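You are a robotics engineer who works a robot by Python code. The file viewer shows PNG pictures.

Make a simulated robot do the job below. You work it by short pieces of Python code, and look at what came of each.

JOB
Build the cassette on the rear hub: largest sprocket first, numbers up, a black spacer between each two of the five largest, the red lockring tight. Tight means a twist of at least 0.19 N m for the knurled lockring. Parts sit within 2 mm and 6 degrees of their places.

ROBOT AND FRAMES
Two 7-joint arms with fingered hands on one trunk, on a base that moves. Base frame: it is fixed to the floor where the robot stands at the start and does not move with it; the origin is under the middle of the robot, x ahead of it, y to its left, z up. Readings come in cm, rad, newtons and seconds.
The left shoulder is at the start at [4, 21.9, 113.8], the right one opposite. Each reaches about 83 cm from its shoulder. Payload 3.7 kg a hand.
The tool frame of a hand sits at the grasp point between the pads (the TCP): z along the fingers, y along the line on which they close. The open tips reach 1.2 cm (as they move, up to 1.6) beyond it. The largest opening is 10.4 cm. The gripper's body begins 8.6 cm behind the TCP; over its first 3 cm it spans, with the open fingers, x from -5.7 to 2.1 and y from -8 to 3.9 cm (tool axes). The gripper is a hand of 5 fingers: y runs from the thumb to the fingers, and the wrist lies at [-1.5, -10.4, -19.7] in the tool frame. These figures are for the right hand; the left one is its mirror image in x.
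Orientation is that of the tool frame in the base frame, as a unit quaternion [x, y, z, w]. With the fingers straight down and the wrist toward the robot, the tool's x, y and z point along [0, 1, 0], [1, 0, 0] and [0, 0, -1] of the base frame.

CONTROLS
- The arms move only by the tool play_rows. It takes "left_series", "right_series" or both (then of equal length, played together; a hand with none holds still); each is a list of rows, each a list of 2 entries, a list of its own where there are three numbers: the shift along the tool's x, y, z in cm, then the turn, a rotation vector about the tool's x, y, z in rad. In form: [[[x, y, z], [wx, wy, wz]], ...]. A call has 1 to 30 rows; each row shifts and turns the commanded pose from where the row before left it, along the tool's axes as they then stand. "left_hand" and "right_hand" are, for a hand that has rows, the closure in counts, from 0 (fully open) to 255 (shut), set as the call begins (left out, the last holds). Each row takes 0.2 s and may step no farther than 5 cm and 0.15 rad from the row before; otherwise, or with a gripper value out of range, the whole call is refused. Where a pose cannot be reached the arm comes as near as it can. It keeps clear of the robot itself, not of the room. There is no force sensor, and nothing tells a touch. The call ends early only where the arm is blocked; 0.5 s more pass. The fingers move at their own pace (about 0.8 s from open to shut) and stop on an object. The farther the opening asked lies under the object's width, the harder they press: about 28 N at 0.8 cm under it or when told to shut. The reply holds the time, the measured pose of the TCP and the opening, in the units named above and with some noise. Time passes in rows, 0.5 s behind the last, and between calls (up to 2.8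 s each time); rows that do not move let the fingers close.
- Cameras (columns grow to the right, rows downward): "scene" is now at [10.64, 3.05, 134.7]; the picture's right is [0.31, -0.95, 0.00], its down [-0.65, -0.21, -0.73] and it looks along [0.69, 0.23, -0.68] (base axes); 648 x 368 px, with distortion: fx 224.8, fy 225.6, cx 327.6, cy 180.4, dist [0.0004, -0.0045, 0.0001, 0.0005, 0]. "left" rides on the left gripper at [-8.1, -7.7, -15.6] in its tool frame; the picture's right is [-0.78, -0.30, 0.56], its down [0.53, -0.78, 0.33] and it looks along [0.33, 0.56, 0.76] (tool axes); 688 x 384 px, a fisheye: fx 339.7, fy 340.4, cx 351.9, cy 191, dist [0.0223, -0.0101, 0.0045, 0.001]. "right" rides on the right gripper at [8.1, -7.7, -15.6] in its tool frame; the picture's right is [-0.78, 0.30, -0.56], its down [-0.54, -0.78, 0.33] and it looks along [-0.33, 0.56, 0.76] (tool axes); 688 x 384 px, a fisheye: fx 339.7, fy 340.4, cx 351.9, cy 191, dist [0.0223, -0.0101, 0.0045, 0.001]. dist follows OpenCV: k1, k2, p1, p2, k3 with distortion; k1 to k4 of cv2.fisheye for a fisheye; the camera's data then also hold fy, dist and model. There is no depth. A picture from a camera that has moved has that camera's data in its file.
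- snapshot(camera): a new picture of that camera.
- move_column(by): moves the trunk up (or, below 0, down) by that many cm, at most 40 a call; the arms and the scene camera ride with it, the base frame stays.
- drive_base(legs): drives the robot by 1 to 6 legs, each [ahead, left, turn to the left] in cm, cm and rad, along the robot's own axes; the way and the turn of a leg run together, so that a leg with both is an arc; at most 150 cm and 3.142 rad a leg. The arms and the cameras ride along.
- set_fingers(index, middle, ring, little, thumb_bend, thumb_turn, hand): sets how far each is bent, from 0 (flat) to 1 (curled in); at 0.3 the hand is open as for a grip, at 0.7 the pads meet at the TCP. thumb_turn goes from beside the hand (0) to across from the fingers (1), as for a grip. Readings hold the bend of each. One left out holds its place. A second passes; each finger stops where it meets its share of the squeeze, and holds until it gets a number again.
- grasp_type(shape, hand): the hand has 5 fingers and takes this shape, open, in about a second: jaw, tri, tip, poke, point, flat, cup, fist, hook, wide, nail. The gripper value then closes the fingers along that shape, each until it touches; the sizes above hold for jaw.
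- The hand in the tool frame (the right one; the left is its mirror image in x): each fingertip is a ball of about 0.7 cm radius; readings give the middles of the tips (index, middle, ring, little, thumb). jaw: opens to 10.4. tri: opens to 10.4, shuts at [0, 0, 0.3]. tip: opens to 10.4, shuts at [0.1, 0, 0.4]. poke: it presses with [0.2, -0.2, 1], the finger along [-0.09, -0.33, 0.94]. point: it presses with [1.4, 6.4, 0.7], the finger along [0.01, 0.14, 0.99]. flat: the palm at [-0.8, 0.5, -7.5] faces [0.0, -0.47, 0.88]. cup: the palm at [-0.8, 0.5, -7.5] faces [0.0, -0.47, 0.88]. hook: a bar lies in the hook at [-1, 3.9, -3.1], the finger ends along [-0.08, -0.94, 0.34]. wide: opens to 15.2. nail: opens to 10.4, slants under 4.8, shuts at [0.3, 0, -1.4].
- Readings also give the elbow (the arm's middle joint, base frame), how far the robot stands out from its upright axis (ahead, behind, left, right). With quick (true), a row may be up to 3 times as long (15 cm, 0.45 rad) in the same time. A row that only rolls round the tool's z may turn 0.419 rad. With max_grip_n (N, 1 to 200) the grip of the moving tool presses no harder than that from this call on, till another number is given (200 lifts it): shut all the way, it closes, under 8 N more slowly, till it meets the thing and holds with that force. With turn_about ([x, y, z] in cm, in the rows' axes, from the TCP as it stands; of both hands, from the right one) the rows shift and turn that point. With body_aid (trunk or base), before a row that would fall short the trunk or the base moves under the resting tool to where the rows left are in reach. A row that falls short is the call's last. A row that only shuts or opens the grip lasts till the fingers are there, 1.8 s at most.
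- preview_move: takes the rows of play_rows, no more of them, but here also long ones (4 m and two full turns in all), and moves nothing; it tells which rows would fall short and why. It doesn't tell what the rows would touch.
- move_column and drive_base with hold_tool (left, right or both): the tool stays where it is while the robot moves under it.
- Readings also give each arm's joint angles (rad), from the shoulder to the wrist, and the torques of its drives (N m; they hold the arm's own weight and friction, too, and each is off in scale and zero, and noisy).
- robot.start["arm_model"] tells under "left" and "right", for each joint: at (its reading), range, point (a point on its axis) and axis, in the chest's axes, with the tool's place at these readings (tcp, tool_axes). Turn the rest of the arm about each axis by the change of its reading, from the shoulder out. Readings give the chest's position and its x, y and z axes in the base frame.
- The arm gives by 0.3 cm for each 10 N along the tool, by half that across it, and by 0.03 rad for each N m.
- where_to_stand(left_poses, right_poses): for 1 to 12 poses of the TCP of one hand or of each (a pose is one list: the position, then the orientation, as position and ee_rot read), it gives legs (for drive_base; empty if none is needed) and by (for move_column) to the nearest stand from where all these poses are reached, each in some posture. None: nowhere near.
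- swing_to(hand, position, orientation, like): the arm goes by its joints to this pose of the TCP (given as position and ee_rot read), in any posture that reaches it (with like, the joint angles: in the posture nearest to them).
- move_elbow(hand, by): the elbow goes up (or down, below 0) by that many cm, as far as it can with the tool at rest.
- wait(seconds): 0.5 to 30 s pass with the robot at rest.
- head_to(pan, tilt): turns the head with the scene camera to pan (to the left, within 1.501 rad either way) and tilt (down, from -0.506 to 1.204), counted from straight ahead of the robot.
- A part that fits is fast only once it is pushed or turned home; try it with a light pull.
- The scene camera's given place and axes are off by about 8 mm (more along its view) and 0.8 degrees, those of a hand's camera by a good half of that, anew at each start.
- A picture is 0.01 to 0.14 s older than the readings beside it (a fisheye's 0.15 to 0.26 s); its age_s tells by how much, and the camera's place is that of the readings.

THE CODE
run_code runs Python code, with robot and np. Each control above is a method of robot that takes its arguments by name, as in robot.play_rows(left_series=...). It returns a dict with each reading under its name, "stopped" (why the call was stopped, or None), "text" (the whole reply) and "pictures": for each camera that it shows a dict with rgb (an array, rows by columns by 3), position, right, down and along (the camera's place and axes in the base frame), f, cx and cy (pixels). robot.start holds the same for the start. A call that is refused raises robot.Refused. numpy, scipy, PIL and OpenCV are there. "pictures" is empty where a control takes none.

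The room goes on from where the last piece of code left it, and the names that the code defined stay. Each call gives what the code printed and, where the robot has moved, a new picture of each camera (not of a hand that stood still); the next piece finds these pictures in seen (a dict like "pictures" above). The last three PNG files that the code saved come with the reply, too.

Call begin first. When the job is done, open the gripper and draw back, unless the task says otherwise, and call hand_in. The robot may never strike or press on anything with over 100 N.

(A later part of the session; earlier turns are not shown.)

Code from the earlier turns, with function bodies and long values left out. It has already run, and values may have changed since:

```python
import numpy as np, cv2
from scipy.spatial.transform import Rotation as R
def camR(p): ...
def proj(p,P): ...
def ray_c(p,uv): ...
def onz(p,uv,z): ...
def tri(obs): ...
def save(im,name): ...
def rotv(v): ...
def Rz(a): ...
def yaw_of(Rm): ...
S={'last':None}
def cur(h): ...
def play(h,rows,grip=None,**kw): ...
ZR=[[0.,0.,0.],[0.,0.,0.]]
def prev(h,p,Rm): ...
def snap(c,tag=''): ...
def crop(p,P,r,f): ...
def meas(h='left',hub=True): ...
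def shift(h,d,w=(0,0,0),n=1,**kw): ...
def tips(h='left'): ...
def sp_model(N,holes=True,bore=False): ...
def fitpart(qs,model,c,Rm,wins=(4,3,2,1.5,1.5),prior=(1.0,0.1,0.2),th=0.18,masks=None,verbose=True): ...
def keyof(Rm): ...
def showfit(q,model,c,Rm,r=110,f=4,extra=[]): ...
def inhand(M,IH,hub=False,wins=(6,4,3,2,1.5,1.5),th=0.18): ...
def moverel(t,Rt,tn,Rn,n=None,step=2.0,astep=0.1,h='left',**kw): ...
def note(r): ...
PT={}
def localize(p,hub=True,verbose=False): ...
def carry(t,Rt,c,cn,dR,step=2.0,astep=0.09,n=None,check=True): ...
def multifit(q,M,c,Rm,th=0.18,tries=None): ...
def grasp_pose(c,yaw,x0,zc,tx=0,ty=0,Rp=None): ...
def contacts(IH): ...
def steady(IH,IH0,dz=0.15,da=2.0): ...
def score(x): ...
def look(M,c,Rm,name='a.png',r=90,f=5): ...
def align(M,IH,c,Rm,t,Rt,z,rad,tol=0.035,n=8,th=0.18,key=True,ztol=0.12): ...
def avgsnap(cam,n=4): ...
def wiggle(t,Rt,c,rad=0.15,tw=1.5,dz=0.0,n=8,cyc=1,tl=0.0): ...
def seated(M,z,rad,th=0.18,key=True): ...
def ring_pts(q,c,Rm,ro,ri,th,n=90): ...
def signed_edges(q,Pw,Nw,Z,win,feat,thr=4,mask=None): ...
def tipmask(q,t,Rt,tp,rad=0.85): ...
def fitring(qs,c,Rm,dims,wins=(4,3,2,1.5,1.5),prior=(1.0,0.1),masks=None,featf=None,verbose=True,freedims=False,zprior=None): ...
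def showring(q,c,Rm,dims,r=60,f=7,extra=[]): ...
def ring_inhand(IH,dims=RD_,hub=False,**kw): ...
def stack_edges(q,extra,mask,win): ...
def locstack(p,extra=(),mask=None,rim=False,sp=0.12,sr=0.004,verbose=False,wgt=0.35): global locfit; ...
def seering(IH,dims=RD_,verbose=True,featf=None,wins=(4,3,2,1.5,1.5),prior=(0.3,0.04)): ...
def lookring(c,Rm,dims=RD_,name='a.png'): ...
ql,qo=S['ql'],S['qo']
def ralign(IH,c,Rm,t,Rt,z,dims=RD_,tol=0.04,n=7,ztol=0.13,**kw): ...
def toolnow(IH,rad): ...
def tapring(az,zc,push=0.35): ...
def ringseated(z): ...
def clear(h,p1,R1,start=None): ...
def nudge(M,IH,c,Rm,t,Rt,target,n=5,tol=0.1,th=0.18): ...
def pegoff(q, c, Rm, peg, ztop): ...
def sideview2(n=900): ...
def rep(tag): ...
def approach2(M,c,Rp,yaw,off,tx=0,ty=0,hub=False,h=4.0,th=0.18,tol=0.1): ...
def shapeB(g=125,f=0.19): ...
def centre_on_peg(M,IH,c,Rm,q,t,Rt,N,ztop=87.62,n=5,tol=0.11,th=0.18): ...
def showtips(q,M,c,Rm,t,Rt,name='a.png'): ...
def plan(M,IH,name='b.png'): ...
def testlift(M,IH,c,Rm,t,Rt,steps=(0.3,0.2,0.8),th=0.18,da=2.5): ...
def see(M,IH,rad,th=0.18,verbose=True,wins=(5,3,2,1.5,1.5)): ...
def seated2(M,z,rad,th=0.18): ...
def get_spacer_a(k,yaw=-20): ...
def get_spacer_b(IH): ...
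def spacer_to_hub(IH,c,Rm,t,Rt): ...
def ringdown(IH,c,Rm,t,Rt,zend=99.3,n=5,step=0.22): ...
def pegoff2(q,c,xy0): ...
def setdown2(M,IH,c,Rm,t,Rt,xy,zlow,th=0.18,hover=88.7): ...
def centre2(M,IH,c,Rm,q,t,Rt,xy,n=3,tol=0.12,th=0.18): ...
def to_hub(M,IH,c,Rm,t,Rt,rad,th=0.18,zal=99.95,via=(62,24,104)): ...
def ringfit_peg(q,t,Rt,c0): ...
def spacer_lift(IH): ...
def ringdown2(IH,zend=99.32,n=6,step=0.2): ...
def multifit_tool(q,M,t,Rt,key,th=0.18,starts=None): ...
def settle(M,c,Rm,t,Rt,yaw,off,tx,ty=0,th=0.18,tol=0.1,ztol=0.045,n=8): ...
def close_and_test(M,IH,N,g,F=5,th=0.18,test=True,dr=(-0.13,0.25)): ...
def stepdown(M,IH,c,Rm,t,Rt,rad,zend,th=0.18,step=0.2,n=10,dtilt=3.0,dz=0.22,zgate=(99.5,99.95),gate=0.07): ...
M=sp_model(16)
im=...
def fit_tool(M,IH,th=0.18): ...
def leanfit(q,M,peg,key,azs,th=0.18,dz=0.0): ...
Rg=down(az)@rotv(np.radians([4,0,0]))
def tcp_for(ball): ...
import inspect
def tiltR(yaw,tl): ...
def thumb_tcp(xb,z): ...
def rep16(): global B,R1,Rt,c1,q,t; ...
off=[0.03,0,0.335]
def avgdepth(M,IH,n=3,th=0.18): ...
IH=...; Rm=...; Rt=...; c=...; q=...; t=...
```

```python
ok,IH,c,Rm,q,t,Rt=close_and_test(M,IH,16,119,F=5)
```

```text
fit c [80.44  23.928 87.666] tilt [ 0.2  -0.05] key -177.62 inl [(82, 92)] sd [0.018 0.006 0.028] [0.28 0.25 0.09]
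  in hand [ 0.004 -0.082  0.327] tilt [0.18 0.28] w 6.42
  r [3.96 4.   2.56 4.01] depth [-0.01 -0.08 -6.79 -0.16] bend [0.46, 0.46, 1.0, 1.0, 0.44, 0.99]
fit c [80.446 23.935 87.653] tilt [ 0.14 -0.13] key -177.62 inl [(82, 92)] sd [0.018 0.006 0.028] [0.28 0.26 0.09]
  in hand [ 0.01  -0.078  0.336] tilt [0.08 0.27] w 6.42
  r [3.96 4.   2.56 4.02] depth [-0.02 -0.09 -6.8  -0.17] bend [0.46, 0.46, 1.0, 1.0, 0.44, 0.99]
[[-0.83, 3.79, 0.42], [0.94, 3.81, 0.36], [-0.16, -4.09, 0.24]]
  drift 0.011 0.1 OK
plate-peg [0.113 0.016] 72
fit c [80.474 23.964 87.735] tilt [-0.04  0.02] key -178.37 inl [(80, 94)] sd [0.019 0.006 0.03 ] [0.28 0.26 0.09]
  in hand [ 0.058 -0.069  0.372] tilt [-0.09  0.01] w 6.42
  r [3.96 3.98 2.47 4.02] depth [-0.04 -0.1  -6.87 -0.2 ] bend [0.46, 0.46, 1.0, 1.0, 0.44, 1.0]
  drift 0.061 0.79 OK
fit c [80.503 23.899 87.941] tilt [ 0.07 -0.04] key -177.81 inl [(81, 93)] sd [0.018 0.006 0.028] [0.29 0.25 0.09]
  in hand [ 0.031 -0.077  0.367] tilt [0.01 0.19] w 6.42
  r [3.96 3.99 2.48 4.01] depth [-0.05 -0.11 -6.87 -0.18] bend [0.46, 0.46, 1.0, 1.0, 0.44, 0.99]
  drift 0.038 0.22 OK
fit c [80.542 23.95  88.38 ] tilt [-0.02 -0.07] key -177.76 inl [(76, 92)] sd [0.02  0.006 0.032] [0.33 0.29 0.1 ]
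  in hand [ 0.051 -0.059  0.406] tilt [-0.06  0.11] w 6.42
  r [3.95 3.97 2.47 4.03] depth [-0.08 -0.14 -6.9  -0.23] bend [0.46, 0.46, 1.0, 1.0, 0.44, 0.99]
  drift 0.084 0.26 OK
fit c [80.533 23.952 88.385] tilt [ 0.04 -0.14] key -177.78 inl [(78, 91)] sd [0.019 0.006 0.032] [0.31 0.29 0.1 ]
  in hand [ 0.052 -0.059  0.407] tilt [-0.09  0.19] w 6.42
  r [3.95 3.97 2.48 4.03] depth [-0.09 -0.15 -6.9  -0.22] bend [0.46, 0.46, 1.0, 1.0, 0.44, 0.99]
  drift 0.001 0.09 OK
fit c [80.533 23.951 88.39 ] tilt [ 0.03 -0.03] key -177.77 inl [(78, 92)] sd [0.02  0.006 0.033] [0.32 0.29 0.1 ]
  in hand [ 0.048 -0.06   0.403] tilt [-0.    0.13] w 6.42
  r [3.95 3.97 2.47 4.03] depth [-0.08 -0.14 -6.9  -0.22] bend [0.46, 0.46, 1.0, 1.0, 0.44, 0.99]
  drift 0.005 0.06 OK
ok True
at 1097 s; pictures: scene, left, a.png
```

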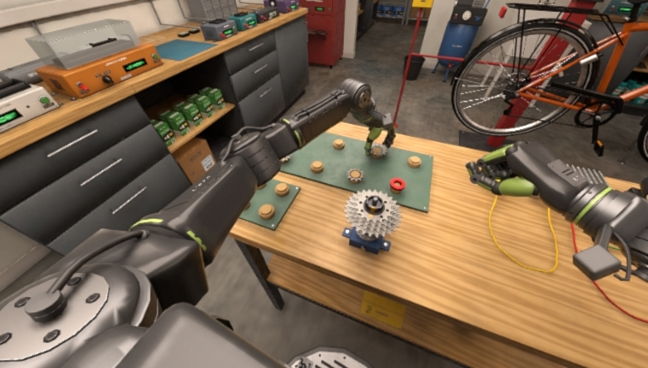

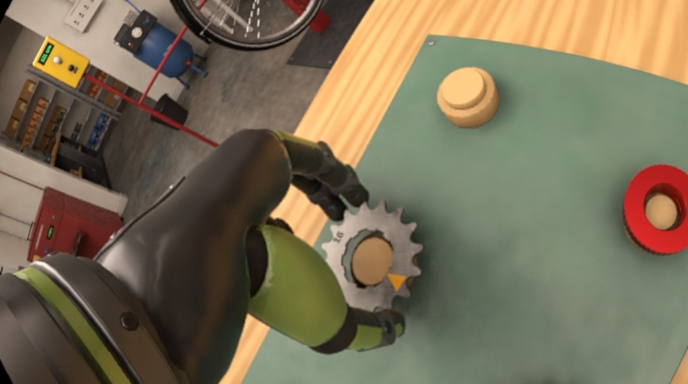

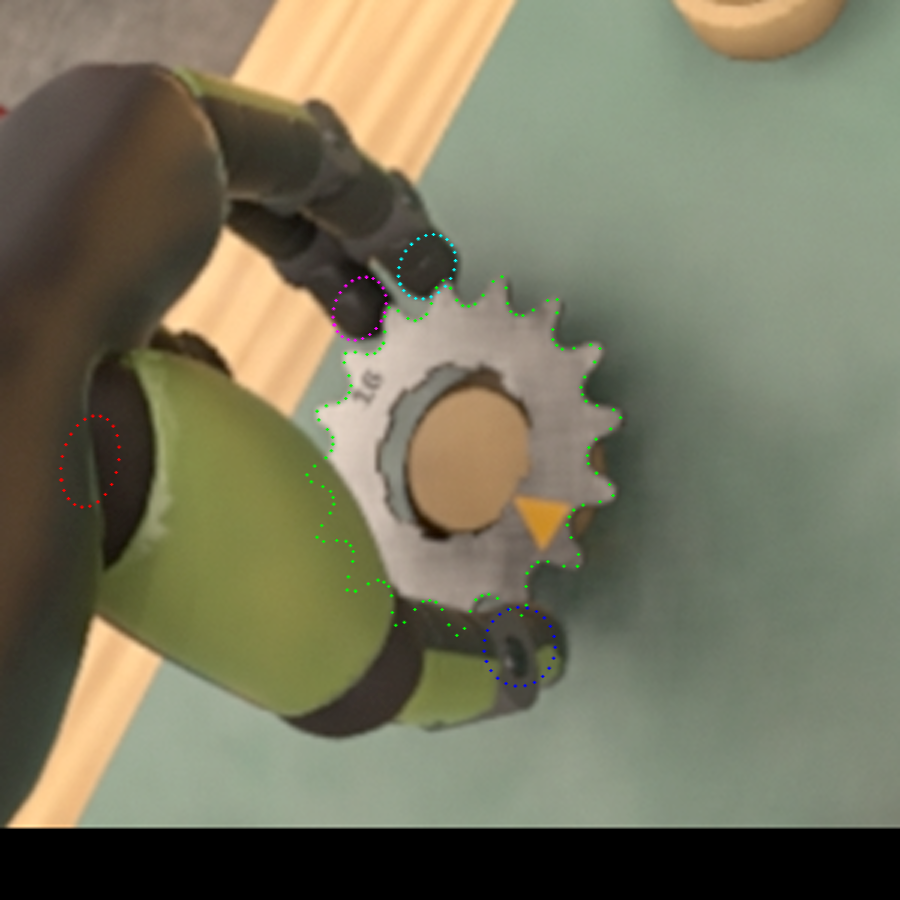

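```python
IH0=IH
carry(t,Rt,c,c+[0,0,0.5],np.eye(3),n=2); note(robot.wait(seconds=2.0)); IH,c,Rm,q,t,Rt=inhand(M,IH); contacts(IH); steady(IH,IH0)
```

```text
fit c [80.588 23.866 88.763] tilt [ 0.02 -0.03] key -177.83 inl [(78, 89)] sd [0.024 0.007 0.04 ] [0.35 0.33 0.11]
  in hand [ 0.069 -0.04   0.442] tilt [-0.09  0.1 ] w 6.42
  r [3.93 3.95 2.46 4.05] depth [-0.12 -0.18 -6.94 -0.27] bend [0.46, 0.46, 1.0, 1.0, 0.44, 0.99]
  drift 0.049 0.1 OK
at 1099 s; pictures: scene, left
```

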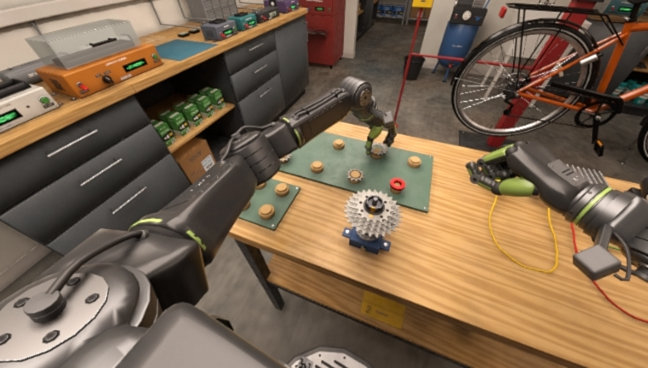

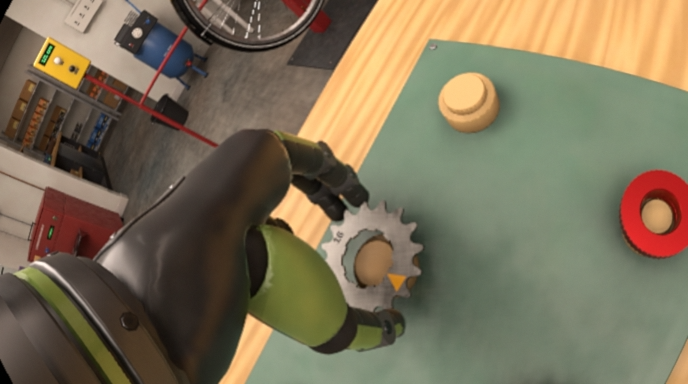

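```python
IH,c,Rm,t,Rt=to_hub(M,IH,c,Rm,t,Rt,3.6)
look(M,c,Rm); contacts(IH)
```

```text
fit c [78.491 22.283 93.138] tilt [0.13 0.24] key -177.7 inl [(66, 89)] sd [0.026 0.011 0.041] [0.47 0.35 0.16]
  in hand [ 0.106 -0.032  0.471] tilt [0.34 0.08] w 6.42
  drift 0.047 0.43 OK
fit c [ 62.194  23.877 104.236] tilt [ 4.09 -2.8 ] key -174.77 inl [(22, 38)] sd [0.038 0.017 0.066] [0.61 0.59 0.22]
  in hand [-0.152  0.129  0.416] tilt [-0.19  4.77] w 5.49
  drift 0.279 4.67 UNSTEADY
Traceback (most recent call last):
  File "code219", line 1, in <module>
    IH,c,Rm,t,Rt=to_hub(M,IH,c,Rm,t,Rt,3.6)
                 ~~~~~~^^^^^^^^^^^^^^^^^^^^
  File "code157", line 6, in to_hub
    assert steady(IH1,IH0,dz=0.35,da=4)
           ~~~~~~^^^^^^^^^^^^^^^^^^^^^^
AssertionError
at 1103 s; pictures: scene, left
```

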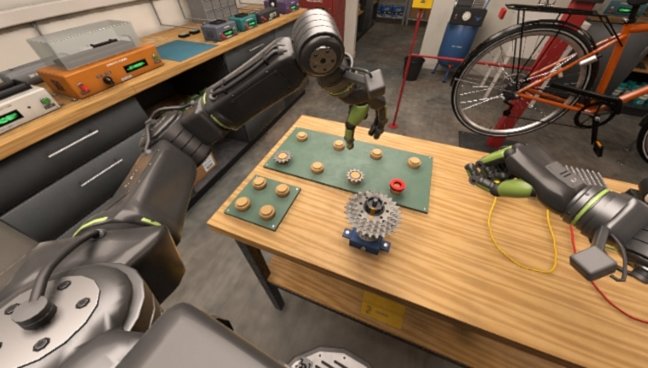

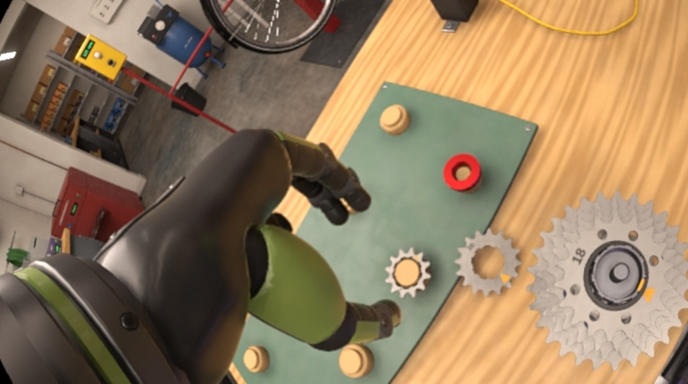

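```python
(t,Rt),_,q=meas('left',False)
def ray(q,px):
    import scipy.optimize as so
    f=lambda xy,z: proj(q,np.array([[xy[0],xy[1],z]]))[0]-px
    return lambda z: np.r_[so.least_squares(f,[60,20],args=(z,)).x,z]
print(ray(q,np.array([489,264.]))(85.7), ray(q,np.array([506,278.]))(85.7))
save(crop(q['rgb'],470,255,110,4) if False else cv2.resize(q['rgb'][140:340,360:560],None,fx=5,fy=5,interpolation=cv2.INTER_CUBIC),'a.png')
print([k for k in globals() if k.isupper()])
```

```text
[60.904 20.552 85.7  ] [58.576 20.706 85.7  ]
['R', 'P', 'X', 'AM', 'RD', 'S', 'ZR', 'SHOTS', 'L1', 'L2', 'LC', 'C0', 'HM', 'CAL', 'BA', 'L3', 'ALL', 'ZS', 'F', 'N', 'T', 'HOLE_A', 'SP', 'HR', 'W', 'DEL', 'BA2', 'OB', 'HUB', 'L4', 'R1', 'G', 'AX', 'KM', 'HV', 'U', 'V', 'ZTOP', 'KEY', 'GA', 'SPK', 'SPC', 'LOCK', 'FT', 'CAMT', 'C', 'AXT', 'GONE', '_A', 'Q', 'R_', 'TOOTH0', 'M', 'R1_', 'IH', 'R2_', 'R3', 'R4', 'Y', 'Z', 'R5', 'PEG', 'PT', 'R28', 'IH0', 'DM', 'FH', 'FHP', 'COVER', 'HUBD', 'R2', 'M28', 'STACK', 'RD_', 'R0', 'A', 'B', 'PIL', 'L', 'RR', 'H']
at 1103 s; pictures: a.png
```

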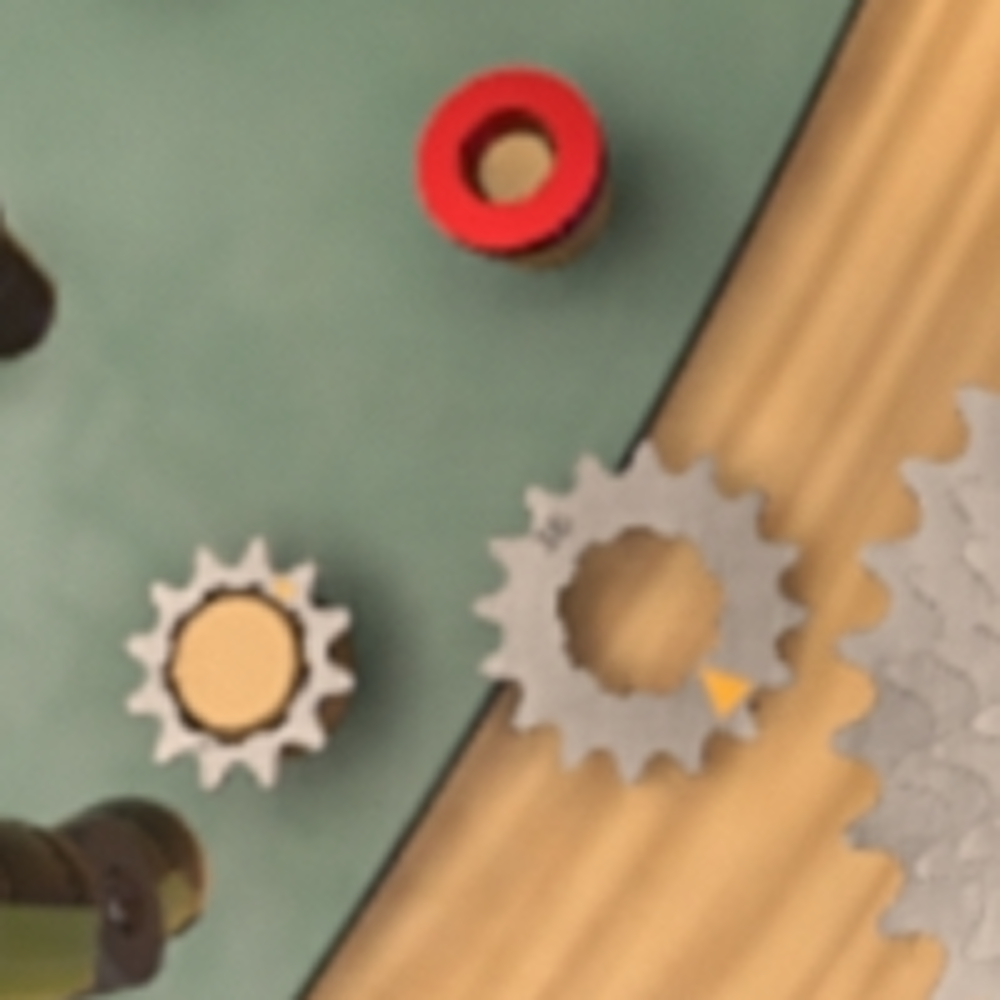

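```python
best=None
for z in (85.7,86.0):
  for tl in (0,-6,-12):
    c0=ray(q,np.array([489,264.]))(z)
    c_,R_=fitpart([q],M,c0,rotv(np.radians([0,tl,0]))@Rz(np.radians(176.5)),wins=(4,3,2,1.5))
c,Rm=c_,R_
save(showfit(q,M,c,Rm,r=60,f=8,extra=[np.array([c+Rm@[r_,0,0] for r_ in np.linspace(1.7,2.8,8)])]),'a.png')
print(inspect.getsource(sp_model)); print(PT)
```

```text
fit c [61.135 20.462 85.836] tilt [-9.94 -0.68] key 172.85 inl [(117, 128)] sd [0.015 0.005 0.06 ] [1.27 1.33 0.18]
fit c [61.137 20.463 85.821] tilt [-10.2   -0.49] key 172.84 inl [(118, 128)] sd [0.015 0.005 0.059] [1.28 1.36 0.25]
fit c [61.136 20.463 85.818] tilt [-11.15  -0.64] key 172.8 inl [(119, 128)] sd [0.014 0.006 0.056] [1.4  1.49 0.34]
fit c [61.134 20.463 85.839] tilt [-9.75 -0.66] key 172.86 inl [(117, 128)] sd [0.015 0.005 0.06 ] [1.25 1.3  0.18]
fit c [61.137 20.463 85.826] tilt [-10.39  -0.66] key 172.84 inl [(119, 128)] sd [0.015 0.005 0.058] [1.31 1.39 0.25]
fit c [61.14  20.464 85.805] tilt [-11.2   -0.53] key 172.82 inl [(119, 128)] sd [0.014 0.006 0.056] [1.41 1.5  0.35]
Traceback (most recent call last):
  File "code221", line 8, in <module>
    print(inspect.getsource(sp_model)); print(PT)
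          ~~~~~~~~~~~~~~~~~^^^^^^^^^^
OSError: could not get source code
at 1103 s; pictures: a.png
```

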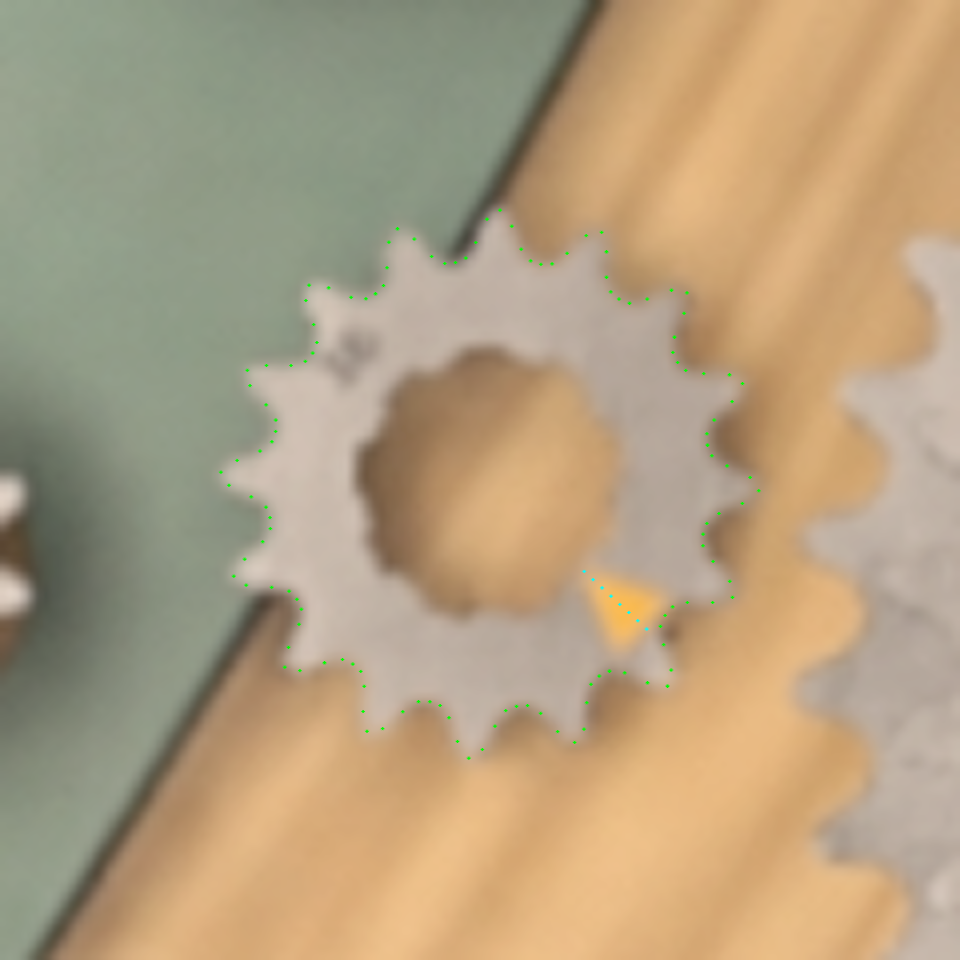

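```python
c16=np.array([61.137,20.463,85.826]); R16=Rm.copy()
play('left',[ZR]*4,60,max_grip_n=5)
for b in (0.5,0.6,0.68,0.72,0.76,0.8):
    note(robot.set_fingers(index=0.42,middle=0.42,ring=b,little=0.96,thumb_bend=0.42,thumb_turn=1.0,hand='left'))
    print(b,tips().round(2).tolist())
pl=snap('left'); pr=snap('right')
print(pr['position'],pr['along'])
save(np.vstack([pl['rgb'],pr['rgb']]),'a.png')
```

```text
0.5 [[-0.55, 4.34, 0.44], [1.19, 4.41, 0.39], [2.64, -0.81, -4.98], [3.42, -1.18, -6.05], [-0.04, -4.4, 0.24]]
0.6 [[-0.55, 4.34, 0.44], [1.19, 4.41, 0.39], [2.55, -0.46, -4.3], [3.48, -1.3, -6.06], [-0.04, -4.4, 0.24]]
0.68 [[-0.55, 4.34, 0.44], [1.19, 4.41, 0.39], [2.59, -0.42, -3.74], [3.38, -1.37, -6.14], [-0.04, -4.4, 0.24]]
0.72 [[-0.55, 4.34, 0.44], [1.19, 4.41, 0.39], [2.56, -0.83, -3.51], [3.38, -1.37, -6.14], [-0.04, -4.4, 0.24]]
0.76 [[-0.55, 4.34, 0.44], [1.19, 4.41, 0.39], [2.56, -1.05, -3.24], [3.38, -1.37, -6.14], [-0.04, -4.4, 0.24]]
0.8 [[-0.55, 4.34, 0.44], [1.19, 4.41, 0.39], [2.52, -1.25, -3.22], [3.38, -1.37, -6.14], [-0.04, -4.4, 0.24]]
[ 43.6   -5.72 111.43] [ 0.826  0.53  -0.191]
at 1112 s; pictures: scene, left, a.png
```

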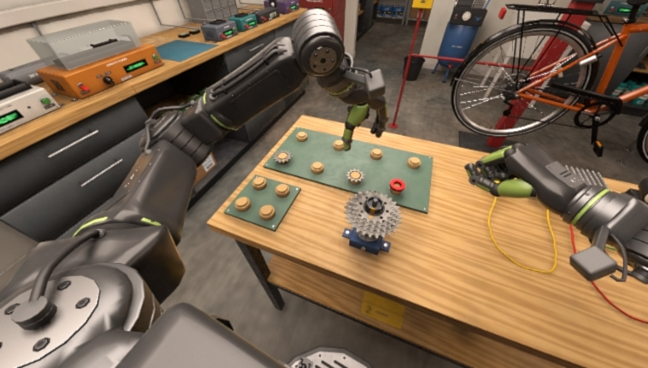

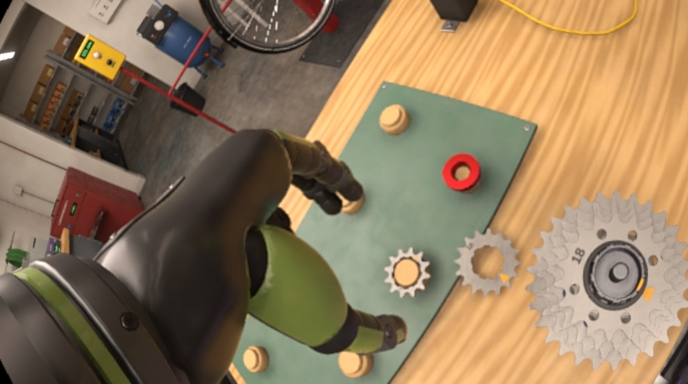

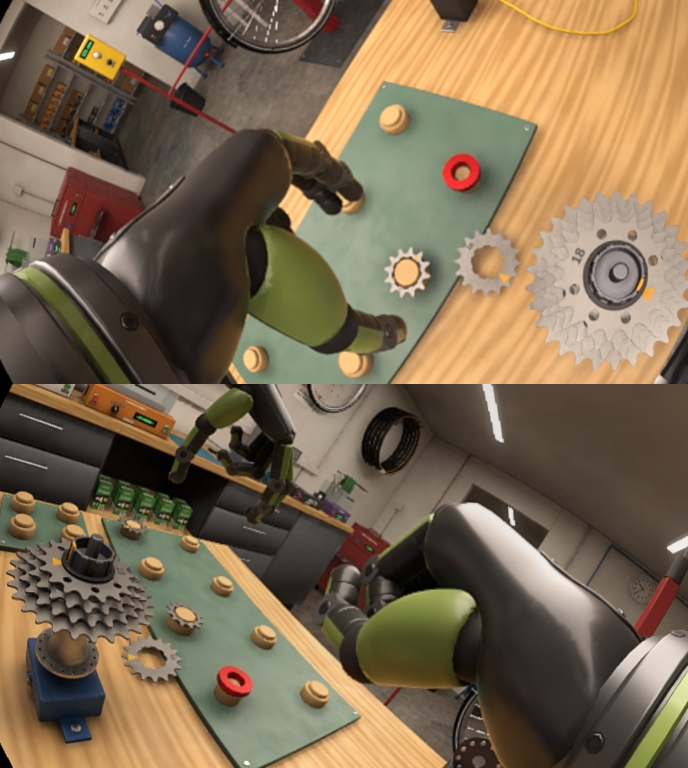

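```python
print(S['last']['left_bend'])
play('left',[ZR]*2,60,max_grip_n=30)
note(robot.grasp_type(shape='jaw',hand='left')); print(tips().round(2).tolist(),S['last']['left_bend'])
for b in (0.5,0.6,0.68,0.72,0.76,0.8):
    note(robot.set_fingers(index=0.42,middle=0.42,ring=b,little=0.96,thumb_bend=0.42,thumb_turn=1.0,hand='left'))
    print(b,tips().round(2).tolist(),S['last']['left_bend'])
```

```text
[0.42, 0.42, 0.84, 0.96, 0.41, 0.99]
[[-0.7, 5.71, 0.33], [1.03, 5.85, 0.36], [2.76, 5.39, 0.16], [4.25, 5.04, -1.59], [0.0, -5.88, 0.2]] [0.31, 0.3, 0.34, 0.39, 0.33, 0.97]
0.5 [[-0.7, 5.71, 0.33], [1.06, 4.34, 0.37], [2.83, 3.41, 0.01], [4.0, 0.65, -1.13], [0.05, -4.53, 0.34]] [0.31, 0.42, 0.5, 0.71, 0.41, 0.99]
0.6 [[-0.7, 5.71, 0.33], [1.06, 4.34, 0.37], [2.77, 2.17, 0.05], [3.18, -1.47, -2.83], [0.05, -4.53, 0.34]] [0.31, 0.42, 0.6, 0.82, 0.43, 0.99]
0.68 [[-0.7, 5.71, 0.33], [1.06, 4.34, 0.37], [2.76, 0.93, -0.01], [3.14, -1.85, -4.46], [0.05, -4.53, 0.34]] [0.31, 0.42, 0.68, 0.89, 0.41, 0.99]
0.72 [[-0.7, 5.71, 0.33], [1.06, 4.34, 0.37], [2.72, 0.27, -0.21], [3.43, -1.35, -5.99], [0.05, -4.53, 0.34]] [0.31, 0.42, 0.72, 0.96, 0.41, 0.99]
0.76 [[-0.7, 5.71, 0.33], [1.06, 4.34, 0.37], [2.63, -0.44, -1.11], [3.48, -1.26, -6.08], [0.05, -4.53, 0.34]] [0.31, 0.42, 0.76, 0.96, 0.41, 0.99]
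0.8 [[-0.7, 5.71, 0.33], [1.06, 4.34, 0.37], [2.5, -1.09, -1.98], [3.48, -1.26, -6.08], [0.05, -4.53, 0.34]] [0.31, 0.42, 0.8, 0.96, 0.41, 0.99]
at 1121 s; pictures: scene, left
```

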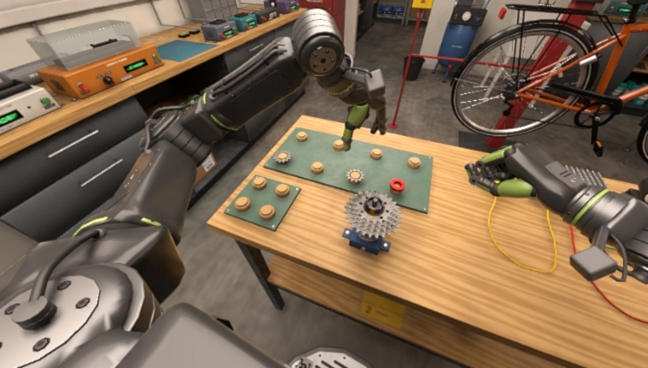

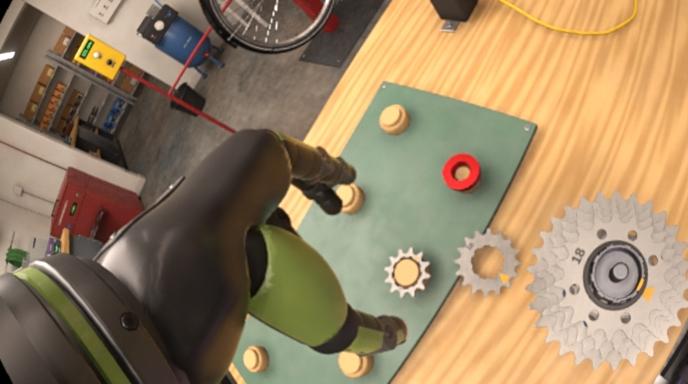

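```python
def sf(**kw):
    r=robot.set_fingers(hand='left',**kw); note(r); print(kw,tips()[[0,1,2,4]].round(2).tolist(),S['last']['left_bend']); return r
r=sf(index=0.40,middle=0.40,ring=0.728,thumb_bend=0.40); print(r['text'][:600])
sf(index=0.401,middle=0.401,thumb_bend=0.401)
play('left',[ZR]*1,None,max_grip_n=5); print(tips()[[0,1,2,4]].round(2).tolist())
sf(index=0.44,middle=0.44,thumb_bend=0.44)
sf(index=0.49,middle=0.49,thumb_bend=0.49)
sf(index=0.41,middle=0.41,thumb_bend=0.41)
```

```text
{'index': 0.4, 'middle': 0.4, 'ring': 0.728, 'thumb_bend': 0.4} [[-0.58, 5.47, 0.42], [1.09, 4.62, 0.42], [2.78, 0.28, -0.3], [-0.02, -4.65, 0.28]] [0.33, 0.4, 0.72, 0.96, 0.39, 0.99]
clock: 1121.9
left_position: [62.14, 24.05, 104.65]
left_ee_rot: [0.852, 0.524, 0.004, -0.004]
left_width: 8.7
left_shape: fingers
left_bend: [0.33, 0.4, 0.72, 0.96, 0.39, 0.99]
left_fingertips: [[-0.58, 5.47, 0.42], [1.09, 4.62, 0.42], [2.78, 0.28, -0.3], [3.48, -1.26, -6.08], [-0.02, -4.65, 0.28]]
left_joint angles: [1.351, 0.775, -0.913, 1.894, 1.225, -1.545, 0.501]
left_joint torques: [13.3, 1.42, 6.12, 0.16, -0.36, 0.65, -0.02]
left_elbow: [39.23, 51.08, 109.78]
right_position: [59.71, 2.28, 104.76]
right_ee_rot: [0.316, 0.872, 0.361, 0.091]
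right_width: 0.0
right_shape: fist
right_bend: 
{'index': 0.401, 'middle': 0.401, 'thumb_bend': 0.401} [[-0.68, 4.69, 0.4], [1.09, 4.62, 0.42], [2.78, 0.28, -0.3], [-0.02, -4.65, 0.28]] [0.39, 0.4, 0.72, 0.96, 0.39, 0.99]
[[-0.61, 4.6, 0.46], [1.09, 4.62, 0.42], [2.78, 0.28, -0.3], [-0.02, -4.65, 0.28]]
{'index': 0.44, 'middle': 0.44, 'thumb_bend': 0.44} [[-0.56, 4.11, 0.43], [1.03, 4.06, 0.42], [2.78, 0.28, -0.3], [0.0, -4.31, 0.29]] [0.44, 0.44, 0.72, 0.96, 0.42, 0.99]
{'index': 0.49, 'middle': 0.49, 'thumb_bend': 0.49} [[-0.56, 3.49, 0.41], [1.04, 3.51, 0.44], [2.78, 0.28, -0.3], [-0.01, -3.52, 0.32]] [0.49, 0.49, 0.72, 0.96, 0.47, 1.0]
{'index': 0.41, 'middle': 0.41, 'thumb_bend': 0.41} [[-0.54, 4.45, 0.39], [1.12, 4.4, 0.42], [2.78, 0.28, -0.3], [-0.02, -4.56, 0.27]] [0.41, 0.41, 0.72, 0.96, 0.4, 0.99]
at 1126 s; pictures: scene, left
```

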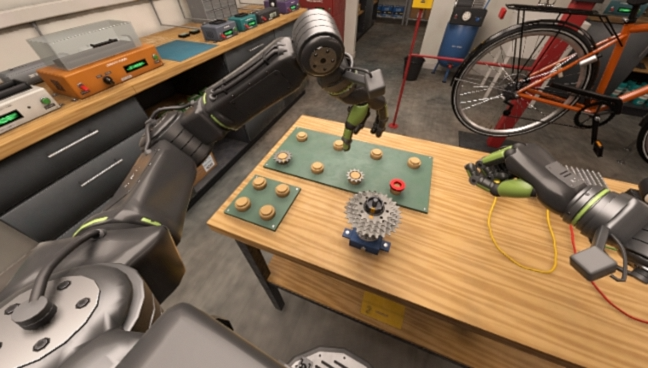

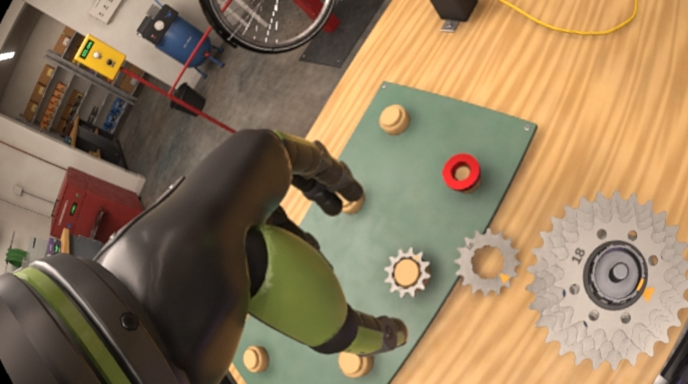

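```python
(t,Rt),_,q=meas('left',False)
im=q['rgb'].astype(float); grn=im[...,1]-im[...,0]
E=[]
for v in list(range(135,222,6))+list(range(285,375,6)):
    u0=int(round(537+(v-125)*(459.4-537)/(278-125) if v<280 else 459.4+(v-278)*(420-459.4)/(340-278)))
    lum=im[v,u0-8:u0+9].sum(1); k=np.argmin(lum); ref=lum[max(k-5,0):max(k-2,1)].mean(); h=0.5*(ref+lum[k])
    j=k
    while j>0 and lum[j]<h: j-=1
    u=u0-8+j+(lum[j]-h)/(lum[j]-lum[j+1]+1e-6); E.append(ray(q,np.array([u,v]))(85.95))
E=np.array(E); pf=np.polyfit(E[:,1],E[:,0],1); print(pf,np.std(E[:,0]-np.polyval(pf,E[:,1])),'edge x at plate',np.polyval(pf,c16[1]))
qo=localize(snap('right'),False)
c,Rm=fitpart([q,qo],M,c16,R16,wins=(4,3,2,1.5))
save(np.hstack([showfit(q,M,c,Rm,r=50,f=6),showfit(qo,M,c,Rm,r=50,f=6)]),'a.png')
c16,R16=c,Rm
Rg=grasp_pose(c16,-90,0,0,0.95,0,None)[1]; print(Rg.round(3), (tips()@Rg.T).round(2))
print(prev('left',c16+[0,0,5],Rg)[:40],prev('left',c16+[0,0,0.6],Rg)[:40])
```

```text
Traceback (most recent call last):
  File "code225", line 1, in <module>
    (t,Rt),_,q=meas('left',False)
               ~~~~^^^^^^^^^^^^^^
  File "code28", line 38, in meas
    p=snap(h); q=localize(p,hub); return tool_from_cam(q),tool_from_cam(fixed(p)),q
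                 ~~~~~~~~^^^^^^^
  File "code54", line 21, in localize
    q,d=locfit(p,pts,circs)
        ~~~~~~^^^^^^^^^^^^^
TypeError: 'function' object is not subscriptable
at 1126 s; pictures: none, as the robot has not moved
```

```python
import types,dis,gc,linecache
ray_z=ray
def names(co):
    s=set(co.co_names)
    for k in co.co_consts:
        if isinstance(k,types.CodeType): s|=names(k)
    return s
users=[k for k,v in list(globals().items()) if isinstance(v,types.FunctionType) and 'ray' in names(v.__code__)]
print(users)
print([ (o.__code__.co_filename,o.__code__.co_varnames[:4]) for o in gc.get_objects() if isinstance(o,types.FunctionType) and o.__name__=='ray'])
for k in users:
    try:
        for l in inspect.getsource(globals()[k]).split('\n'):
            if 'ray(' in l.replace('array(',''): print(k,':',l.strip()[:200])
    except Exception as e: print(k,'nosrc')
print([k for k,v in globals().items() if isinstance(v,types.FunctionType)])
```

```text
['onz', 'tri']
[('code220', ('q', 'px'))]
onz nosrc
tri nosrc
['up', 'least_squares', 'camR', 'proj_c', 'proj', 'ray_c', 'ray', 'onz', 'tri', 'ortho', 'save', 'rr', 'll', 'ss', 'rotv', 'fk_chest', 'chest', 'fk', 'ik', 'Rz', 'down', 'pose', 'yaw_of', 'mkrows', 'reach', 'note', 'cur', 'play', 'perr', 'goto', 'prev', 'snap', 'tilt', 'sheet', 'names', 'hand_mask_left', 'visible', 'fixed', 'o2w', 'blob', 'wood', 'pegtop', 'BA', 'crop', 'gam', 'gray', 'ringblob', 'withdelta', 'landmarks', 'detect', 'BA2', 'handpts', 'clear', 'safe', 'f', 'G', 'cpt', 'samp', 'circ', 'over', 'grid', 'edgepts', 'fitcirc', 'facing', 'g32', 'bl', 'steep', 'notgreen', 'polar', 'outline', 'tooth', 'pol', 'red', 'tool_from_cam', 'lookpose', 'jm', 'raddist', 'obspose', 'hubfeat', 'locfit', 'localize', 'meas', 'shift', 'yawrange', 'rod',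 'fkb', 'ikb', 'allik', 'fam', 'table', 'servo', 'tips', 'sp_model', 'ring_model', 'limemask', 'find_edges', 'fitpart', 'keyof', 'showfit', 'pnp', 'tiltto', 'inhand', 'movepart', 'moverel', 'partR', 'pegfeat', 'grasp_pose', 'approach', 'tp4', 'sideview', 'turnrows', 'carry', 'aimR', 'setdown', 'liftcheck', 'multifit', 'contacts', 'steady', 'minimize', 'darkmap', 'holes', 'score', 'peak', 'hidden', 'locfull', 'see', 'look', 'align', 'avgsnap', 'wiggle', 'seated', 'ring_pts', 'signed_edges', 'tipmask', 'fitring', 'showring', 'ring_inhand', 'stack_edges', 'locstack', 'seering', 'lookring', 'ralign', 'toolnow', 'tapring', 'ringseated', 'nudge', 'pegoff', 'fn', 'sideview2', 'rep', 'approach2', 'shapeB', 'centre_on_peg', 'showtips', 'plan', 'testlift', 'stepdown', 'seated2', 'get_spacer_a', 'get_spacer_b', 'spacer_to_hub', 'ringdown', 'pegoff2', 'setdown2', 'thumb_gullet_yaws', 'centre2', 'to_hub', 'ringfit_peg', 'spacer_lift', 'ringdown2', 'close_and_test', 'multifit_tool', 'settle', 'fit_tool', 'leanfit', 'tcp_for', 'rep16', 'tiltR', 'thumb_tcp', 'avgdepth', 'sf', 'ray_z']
at 1126 s; pictures: none, as the robot has not moved
```

```python
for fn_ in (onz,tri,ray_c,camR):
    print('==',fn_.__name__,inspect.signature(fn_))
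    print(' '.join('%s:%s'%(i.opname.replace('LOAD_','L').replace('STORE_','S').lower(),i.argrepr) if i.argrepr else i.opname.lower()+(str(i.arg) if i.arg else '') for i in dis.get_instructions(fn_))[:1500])
```

```text
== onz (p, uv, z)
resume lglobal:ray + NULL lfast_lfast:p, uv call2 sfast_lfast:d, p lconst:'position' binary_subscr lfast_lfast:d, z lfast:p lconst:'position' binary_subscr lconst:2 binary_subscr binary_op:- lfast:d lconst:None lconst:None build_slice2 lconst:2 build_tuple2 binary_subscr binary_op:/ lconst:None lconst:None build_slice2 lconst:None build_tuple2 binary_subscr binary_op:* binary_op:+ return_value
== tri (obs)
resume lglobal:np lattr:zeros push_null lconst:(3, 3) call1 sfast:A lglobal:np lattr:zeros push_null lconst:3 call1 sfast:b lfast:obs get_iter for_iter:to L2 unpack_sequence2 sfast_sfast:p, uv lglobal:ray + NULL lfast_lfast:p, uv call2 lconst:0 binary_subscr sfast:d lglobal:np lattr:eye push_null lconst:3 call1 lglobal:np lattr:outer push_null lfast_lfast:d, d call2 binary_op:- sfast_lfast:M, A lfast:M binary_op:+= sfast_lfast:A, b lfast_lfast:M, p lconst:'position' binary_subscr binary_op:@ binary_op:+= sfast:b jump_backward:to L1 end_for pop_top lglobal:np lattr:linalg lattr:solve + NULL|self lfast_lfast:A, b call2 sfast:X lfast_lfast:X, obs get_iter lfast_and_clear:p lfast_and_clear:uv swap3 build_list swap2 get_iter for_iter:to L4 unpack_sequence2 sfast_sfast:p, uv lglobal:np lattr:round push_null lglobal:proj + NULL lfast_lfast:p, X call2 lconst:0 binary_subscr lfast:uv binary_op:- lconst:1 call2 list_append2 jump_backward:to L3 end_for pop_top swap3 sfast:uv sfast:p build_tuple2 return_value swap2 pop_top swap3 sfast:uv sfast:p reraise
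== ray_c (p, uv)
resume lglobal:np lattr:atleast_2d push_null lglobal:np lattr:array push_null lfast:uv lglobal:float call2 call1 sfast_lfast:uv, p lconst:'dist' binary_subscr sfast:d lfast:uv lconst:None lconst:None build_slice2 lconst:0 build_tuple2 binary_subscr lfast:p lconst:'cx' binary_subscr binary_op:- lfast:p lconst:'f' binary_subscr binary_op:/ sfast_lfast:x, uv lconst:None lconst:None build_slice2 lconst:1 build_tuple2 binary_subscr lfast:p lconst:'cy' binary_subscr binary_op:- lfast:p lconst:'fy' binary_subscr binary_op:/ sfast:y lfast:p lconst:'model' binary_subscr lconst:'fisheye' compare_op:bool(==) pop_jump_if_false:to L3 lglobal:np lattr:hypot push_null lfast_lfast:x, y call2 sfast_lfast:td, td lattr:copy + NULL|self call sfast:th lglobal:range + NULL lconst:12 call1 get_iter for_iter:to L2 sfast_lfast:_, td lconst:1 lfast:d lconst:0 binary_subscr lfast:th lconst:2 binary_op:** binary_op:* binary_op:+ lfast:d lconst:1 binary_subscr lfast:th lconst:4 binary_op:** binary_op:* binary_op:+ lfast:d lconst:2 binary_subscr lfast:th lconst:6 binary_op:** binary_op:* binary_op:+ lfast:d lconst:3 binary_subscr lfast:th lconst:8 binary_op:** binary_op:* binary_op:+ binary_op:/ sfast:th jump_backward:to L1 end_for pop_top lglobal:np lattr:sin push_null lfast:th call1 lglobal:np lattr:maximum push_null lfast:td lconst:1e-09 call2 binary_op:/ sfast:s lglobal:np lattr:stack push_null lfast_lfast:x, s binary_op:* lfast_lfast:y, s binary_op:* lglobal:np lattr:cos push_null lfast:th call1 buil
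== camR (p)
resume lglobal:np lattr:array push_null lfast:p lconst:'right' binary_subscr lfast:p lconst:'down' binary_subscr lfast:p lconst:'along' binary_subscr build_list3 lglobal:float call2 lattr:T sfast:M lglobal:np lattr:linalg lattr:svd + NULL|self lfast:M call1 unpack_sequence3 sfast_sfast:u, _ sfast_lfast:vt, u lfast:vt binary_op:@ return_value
at 1126 s; pictures: none, as the robot has not moved
```

```python
def ray(p,uv): return ray_c(p,uv)@camR(p).T
print(onz(q,proj(q,np.array([[61.,20.,86.]])),86.0))
(t,Rt),_,q=meas('left',False)
im=q['rgb'].astype(float)
E=[]
for v in list(range(135,222,6))+list(range(285,345,6)):
    u0=int(round(537+(v-125)*(459.4-537)/(278-125) if v<280 else 459.4+(v-278)*(420-459.4)/(340-278)))
    lum=im[v,u0-10:u0+13].sum(1); k=np.argmin(lum); ref=lum[max(k-5,0):max(k-2,1)].mean(); hf=0.5*(ref+lum[k])
    j=k
    while j>0 and lum[j]<hf: j-=1
    u=u0-10+j+(lum[j]-hf)/(lum[j]-lum[j+1]+1e-6); E.append(onz(q,[u,v],85.95)[0])
E=np.array(E); pfit=np.polyfit(E[:,1],E[:,0],1); print(pfit,np.std(E[:,0]-np.polyval(pfit,E[:,1])),'edge x at plate',np.polyval(pfit,c16[1]))
qo=localize(snap('right'),False)
c,Rm=fitpart([q,qo],M,c16,R16,wins=(4,3,2,1.5))
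save(np.hstack([showfit(q,M,c,Rm,r=50,f=6),showfit(qo,M,c,Rm,r=50,f=6)]),'a.png')
c16,R16=c,Rm
Rg=grasp_pose(c16,-90,0,0,0.95,0,None)[1]; print(Rg.round(3), (tips()@Rg.T).round(2))
print(prev('left',c16+[0,0,5],Rg)[:40],prev('left',c16+[0,0,0.6],Rg)[:40])
```

```text
[[61. 20. 86.]]
[-0.093 65.002] 0.006976291851539677 edge x at plate 63.0999421433644
fit c [61.093 20.464 85.891] tilt [-9.26 -0.59] key 172.79 inl [(111, 128), (89, 127)] sd [0.006 0.005 0.012] [0.28 0.26 0.12]
[[ 1.     0.     0.   ]
 [ 0.    -1.    -0.017]
 [ 0.     0.017 -1.   ]] [[-0.54 -4.46 -0.32]
 [ 1.12 -4.41 -0.35]
 [ 2.78 -0.27  0.3 ]
 [ 3.48  1.36  6.06]
 [-0.02  4.55 -0.35]]
every row is in reach
left fingertips at every row is in reach
left fingertips at
at 1126 s; pictures: scene, a.png
```

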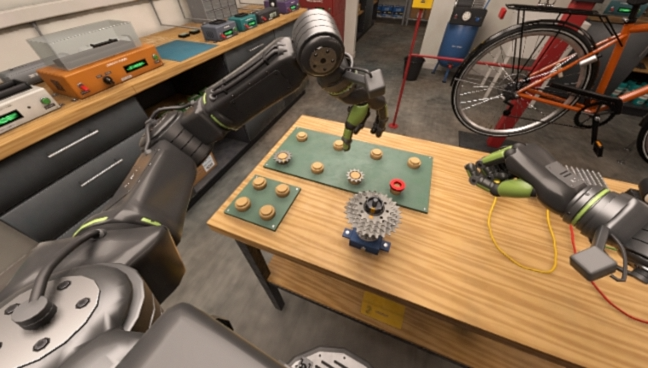

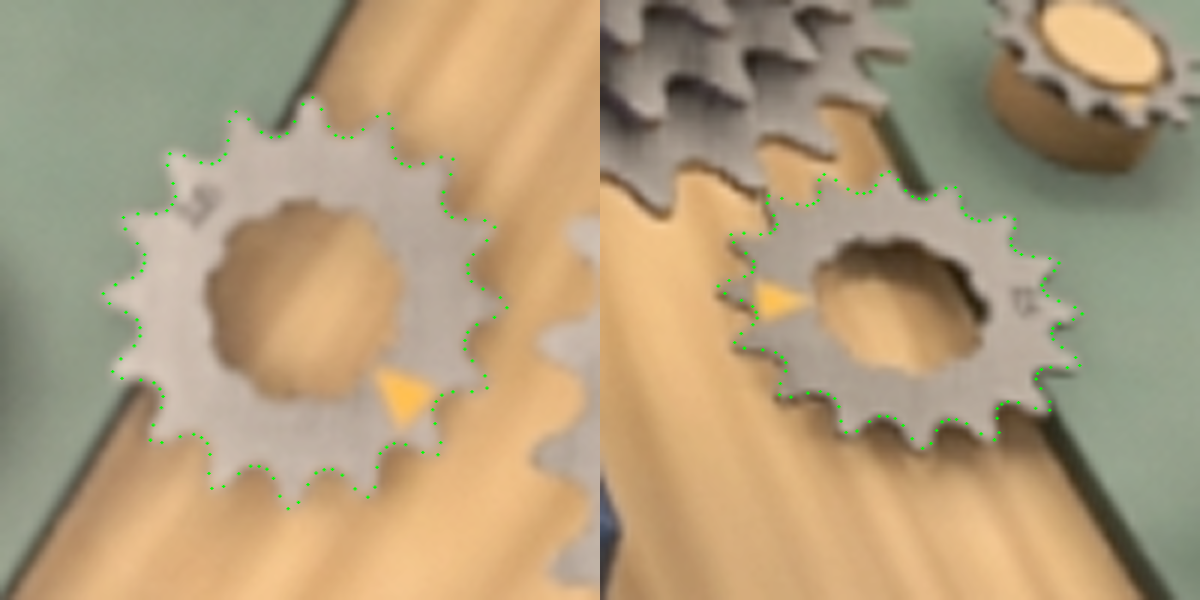

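```python
sf(index=0.40,middle=0.40,ring=0.735,thumb_bend=0.40)
def tp16(z): return np.r_[(c16-Rg@[0.08,-0.05,0.3])[:2],z]
moverel(t,Rt,tp16(103),Rg,step=1.5,astep=0.1)
(t,Rt),_,q=meas('left',False); print(t,yaw_of(Rt))
moverel(t,Rt,tp16(90),Rg,step=1.5)
(t,Rt),_,q=meas('left',False); print(t,yaw_of(Rt))
pr=snap('right'); save(cv2.resize(pr['rgb'][:,:400],None,fx=2.5,fy=2.5,interpolation=cv2.INTER_CUBIC),'a.png')
```

```text
{'index': 0.4, 'middle': 0.4, 'ring': 0.735, 'thumb_bend': 0.4} [[-0.64, 4.58, 0.39], [1.11, 4.63, 0.36], [2.63, 0.06, -0.45], [-0.01, -4.66, 0.28]] [0.4, 0.4, 0.73, 0.96, 0.39, 0.99]
[ 60.985  20.18  102.846] -90.1435967634783
[60.866 20.754 90.037] -89.61585061762588
at 1133 s; pictures: scene, left, a.png
```

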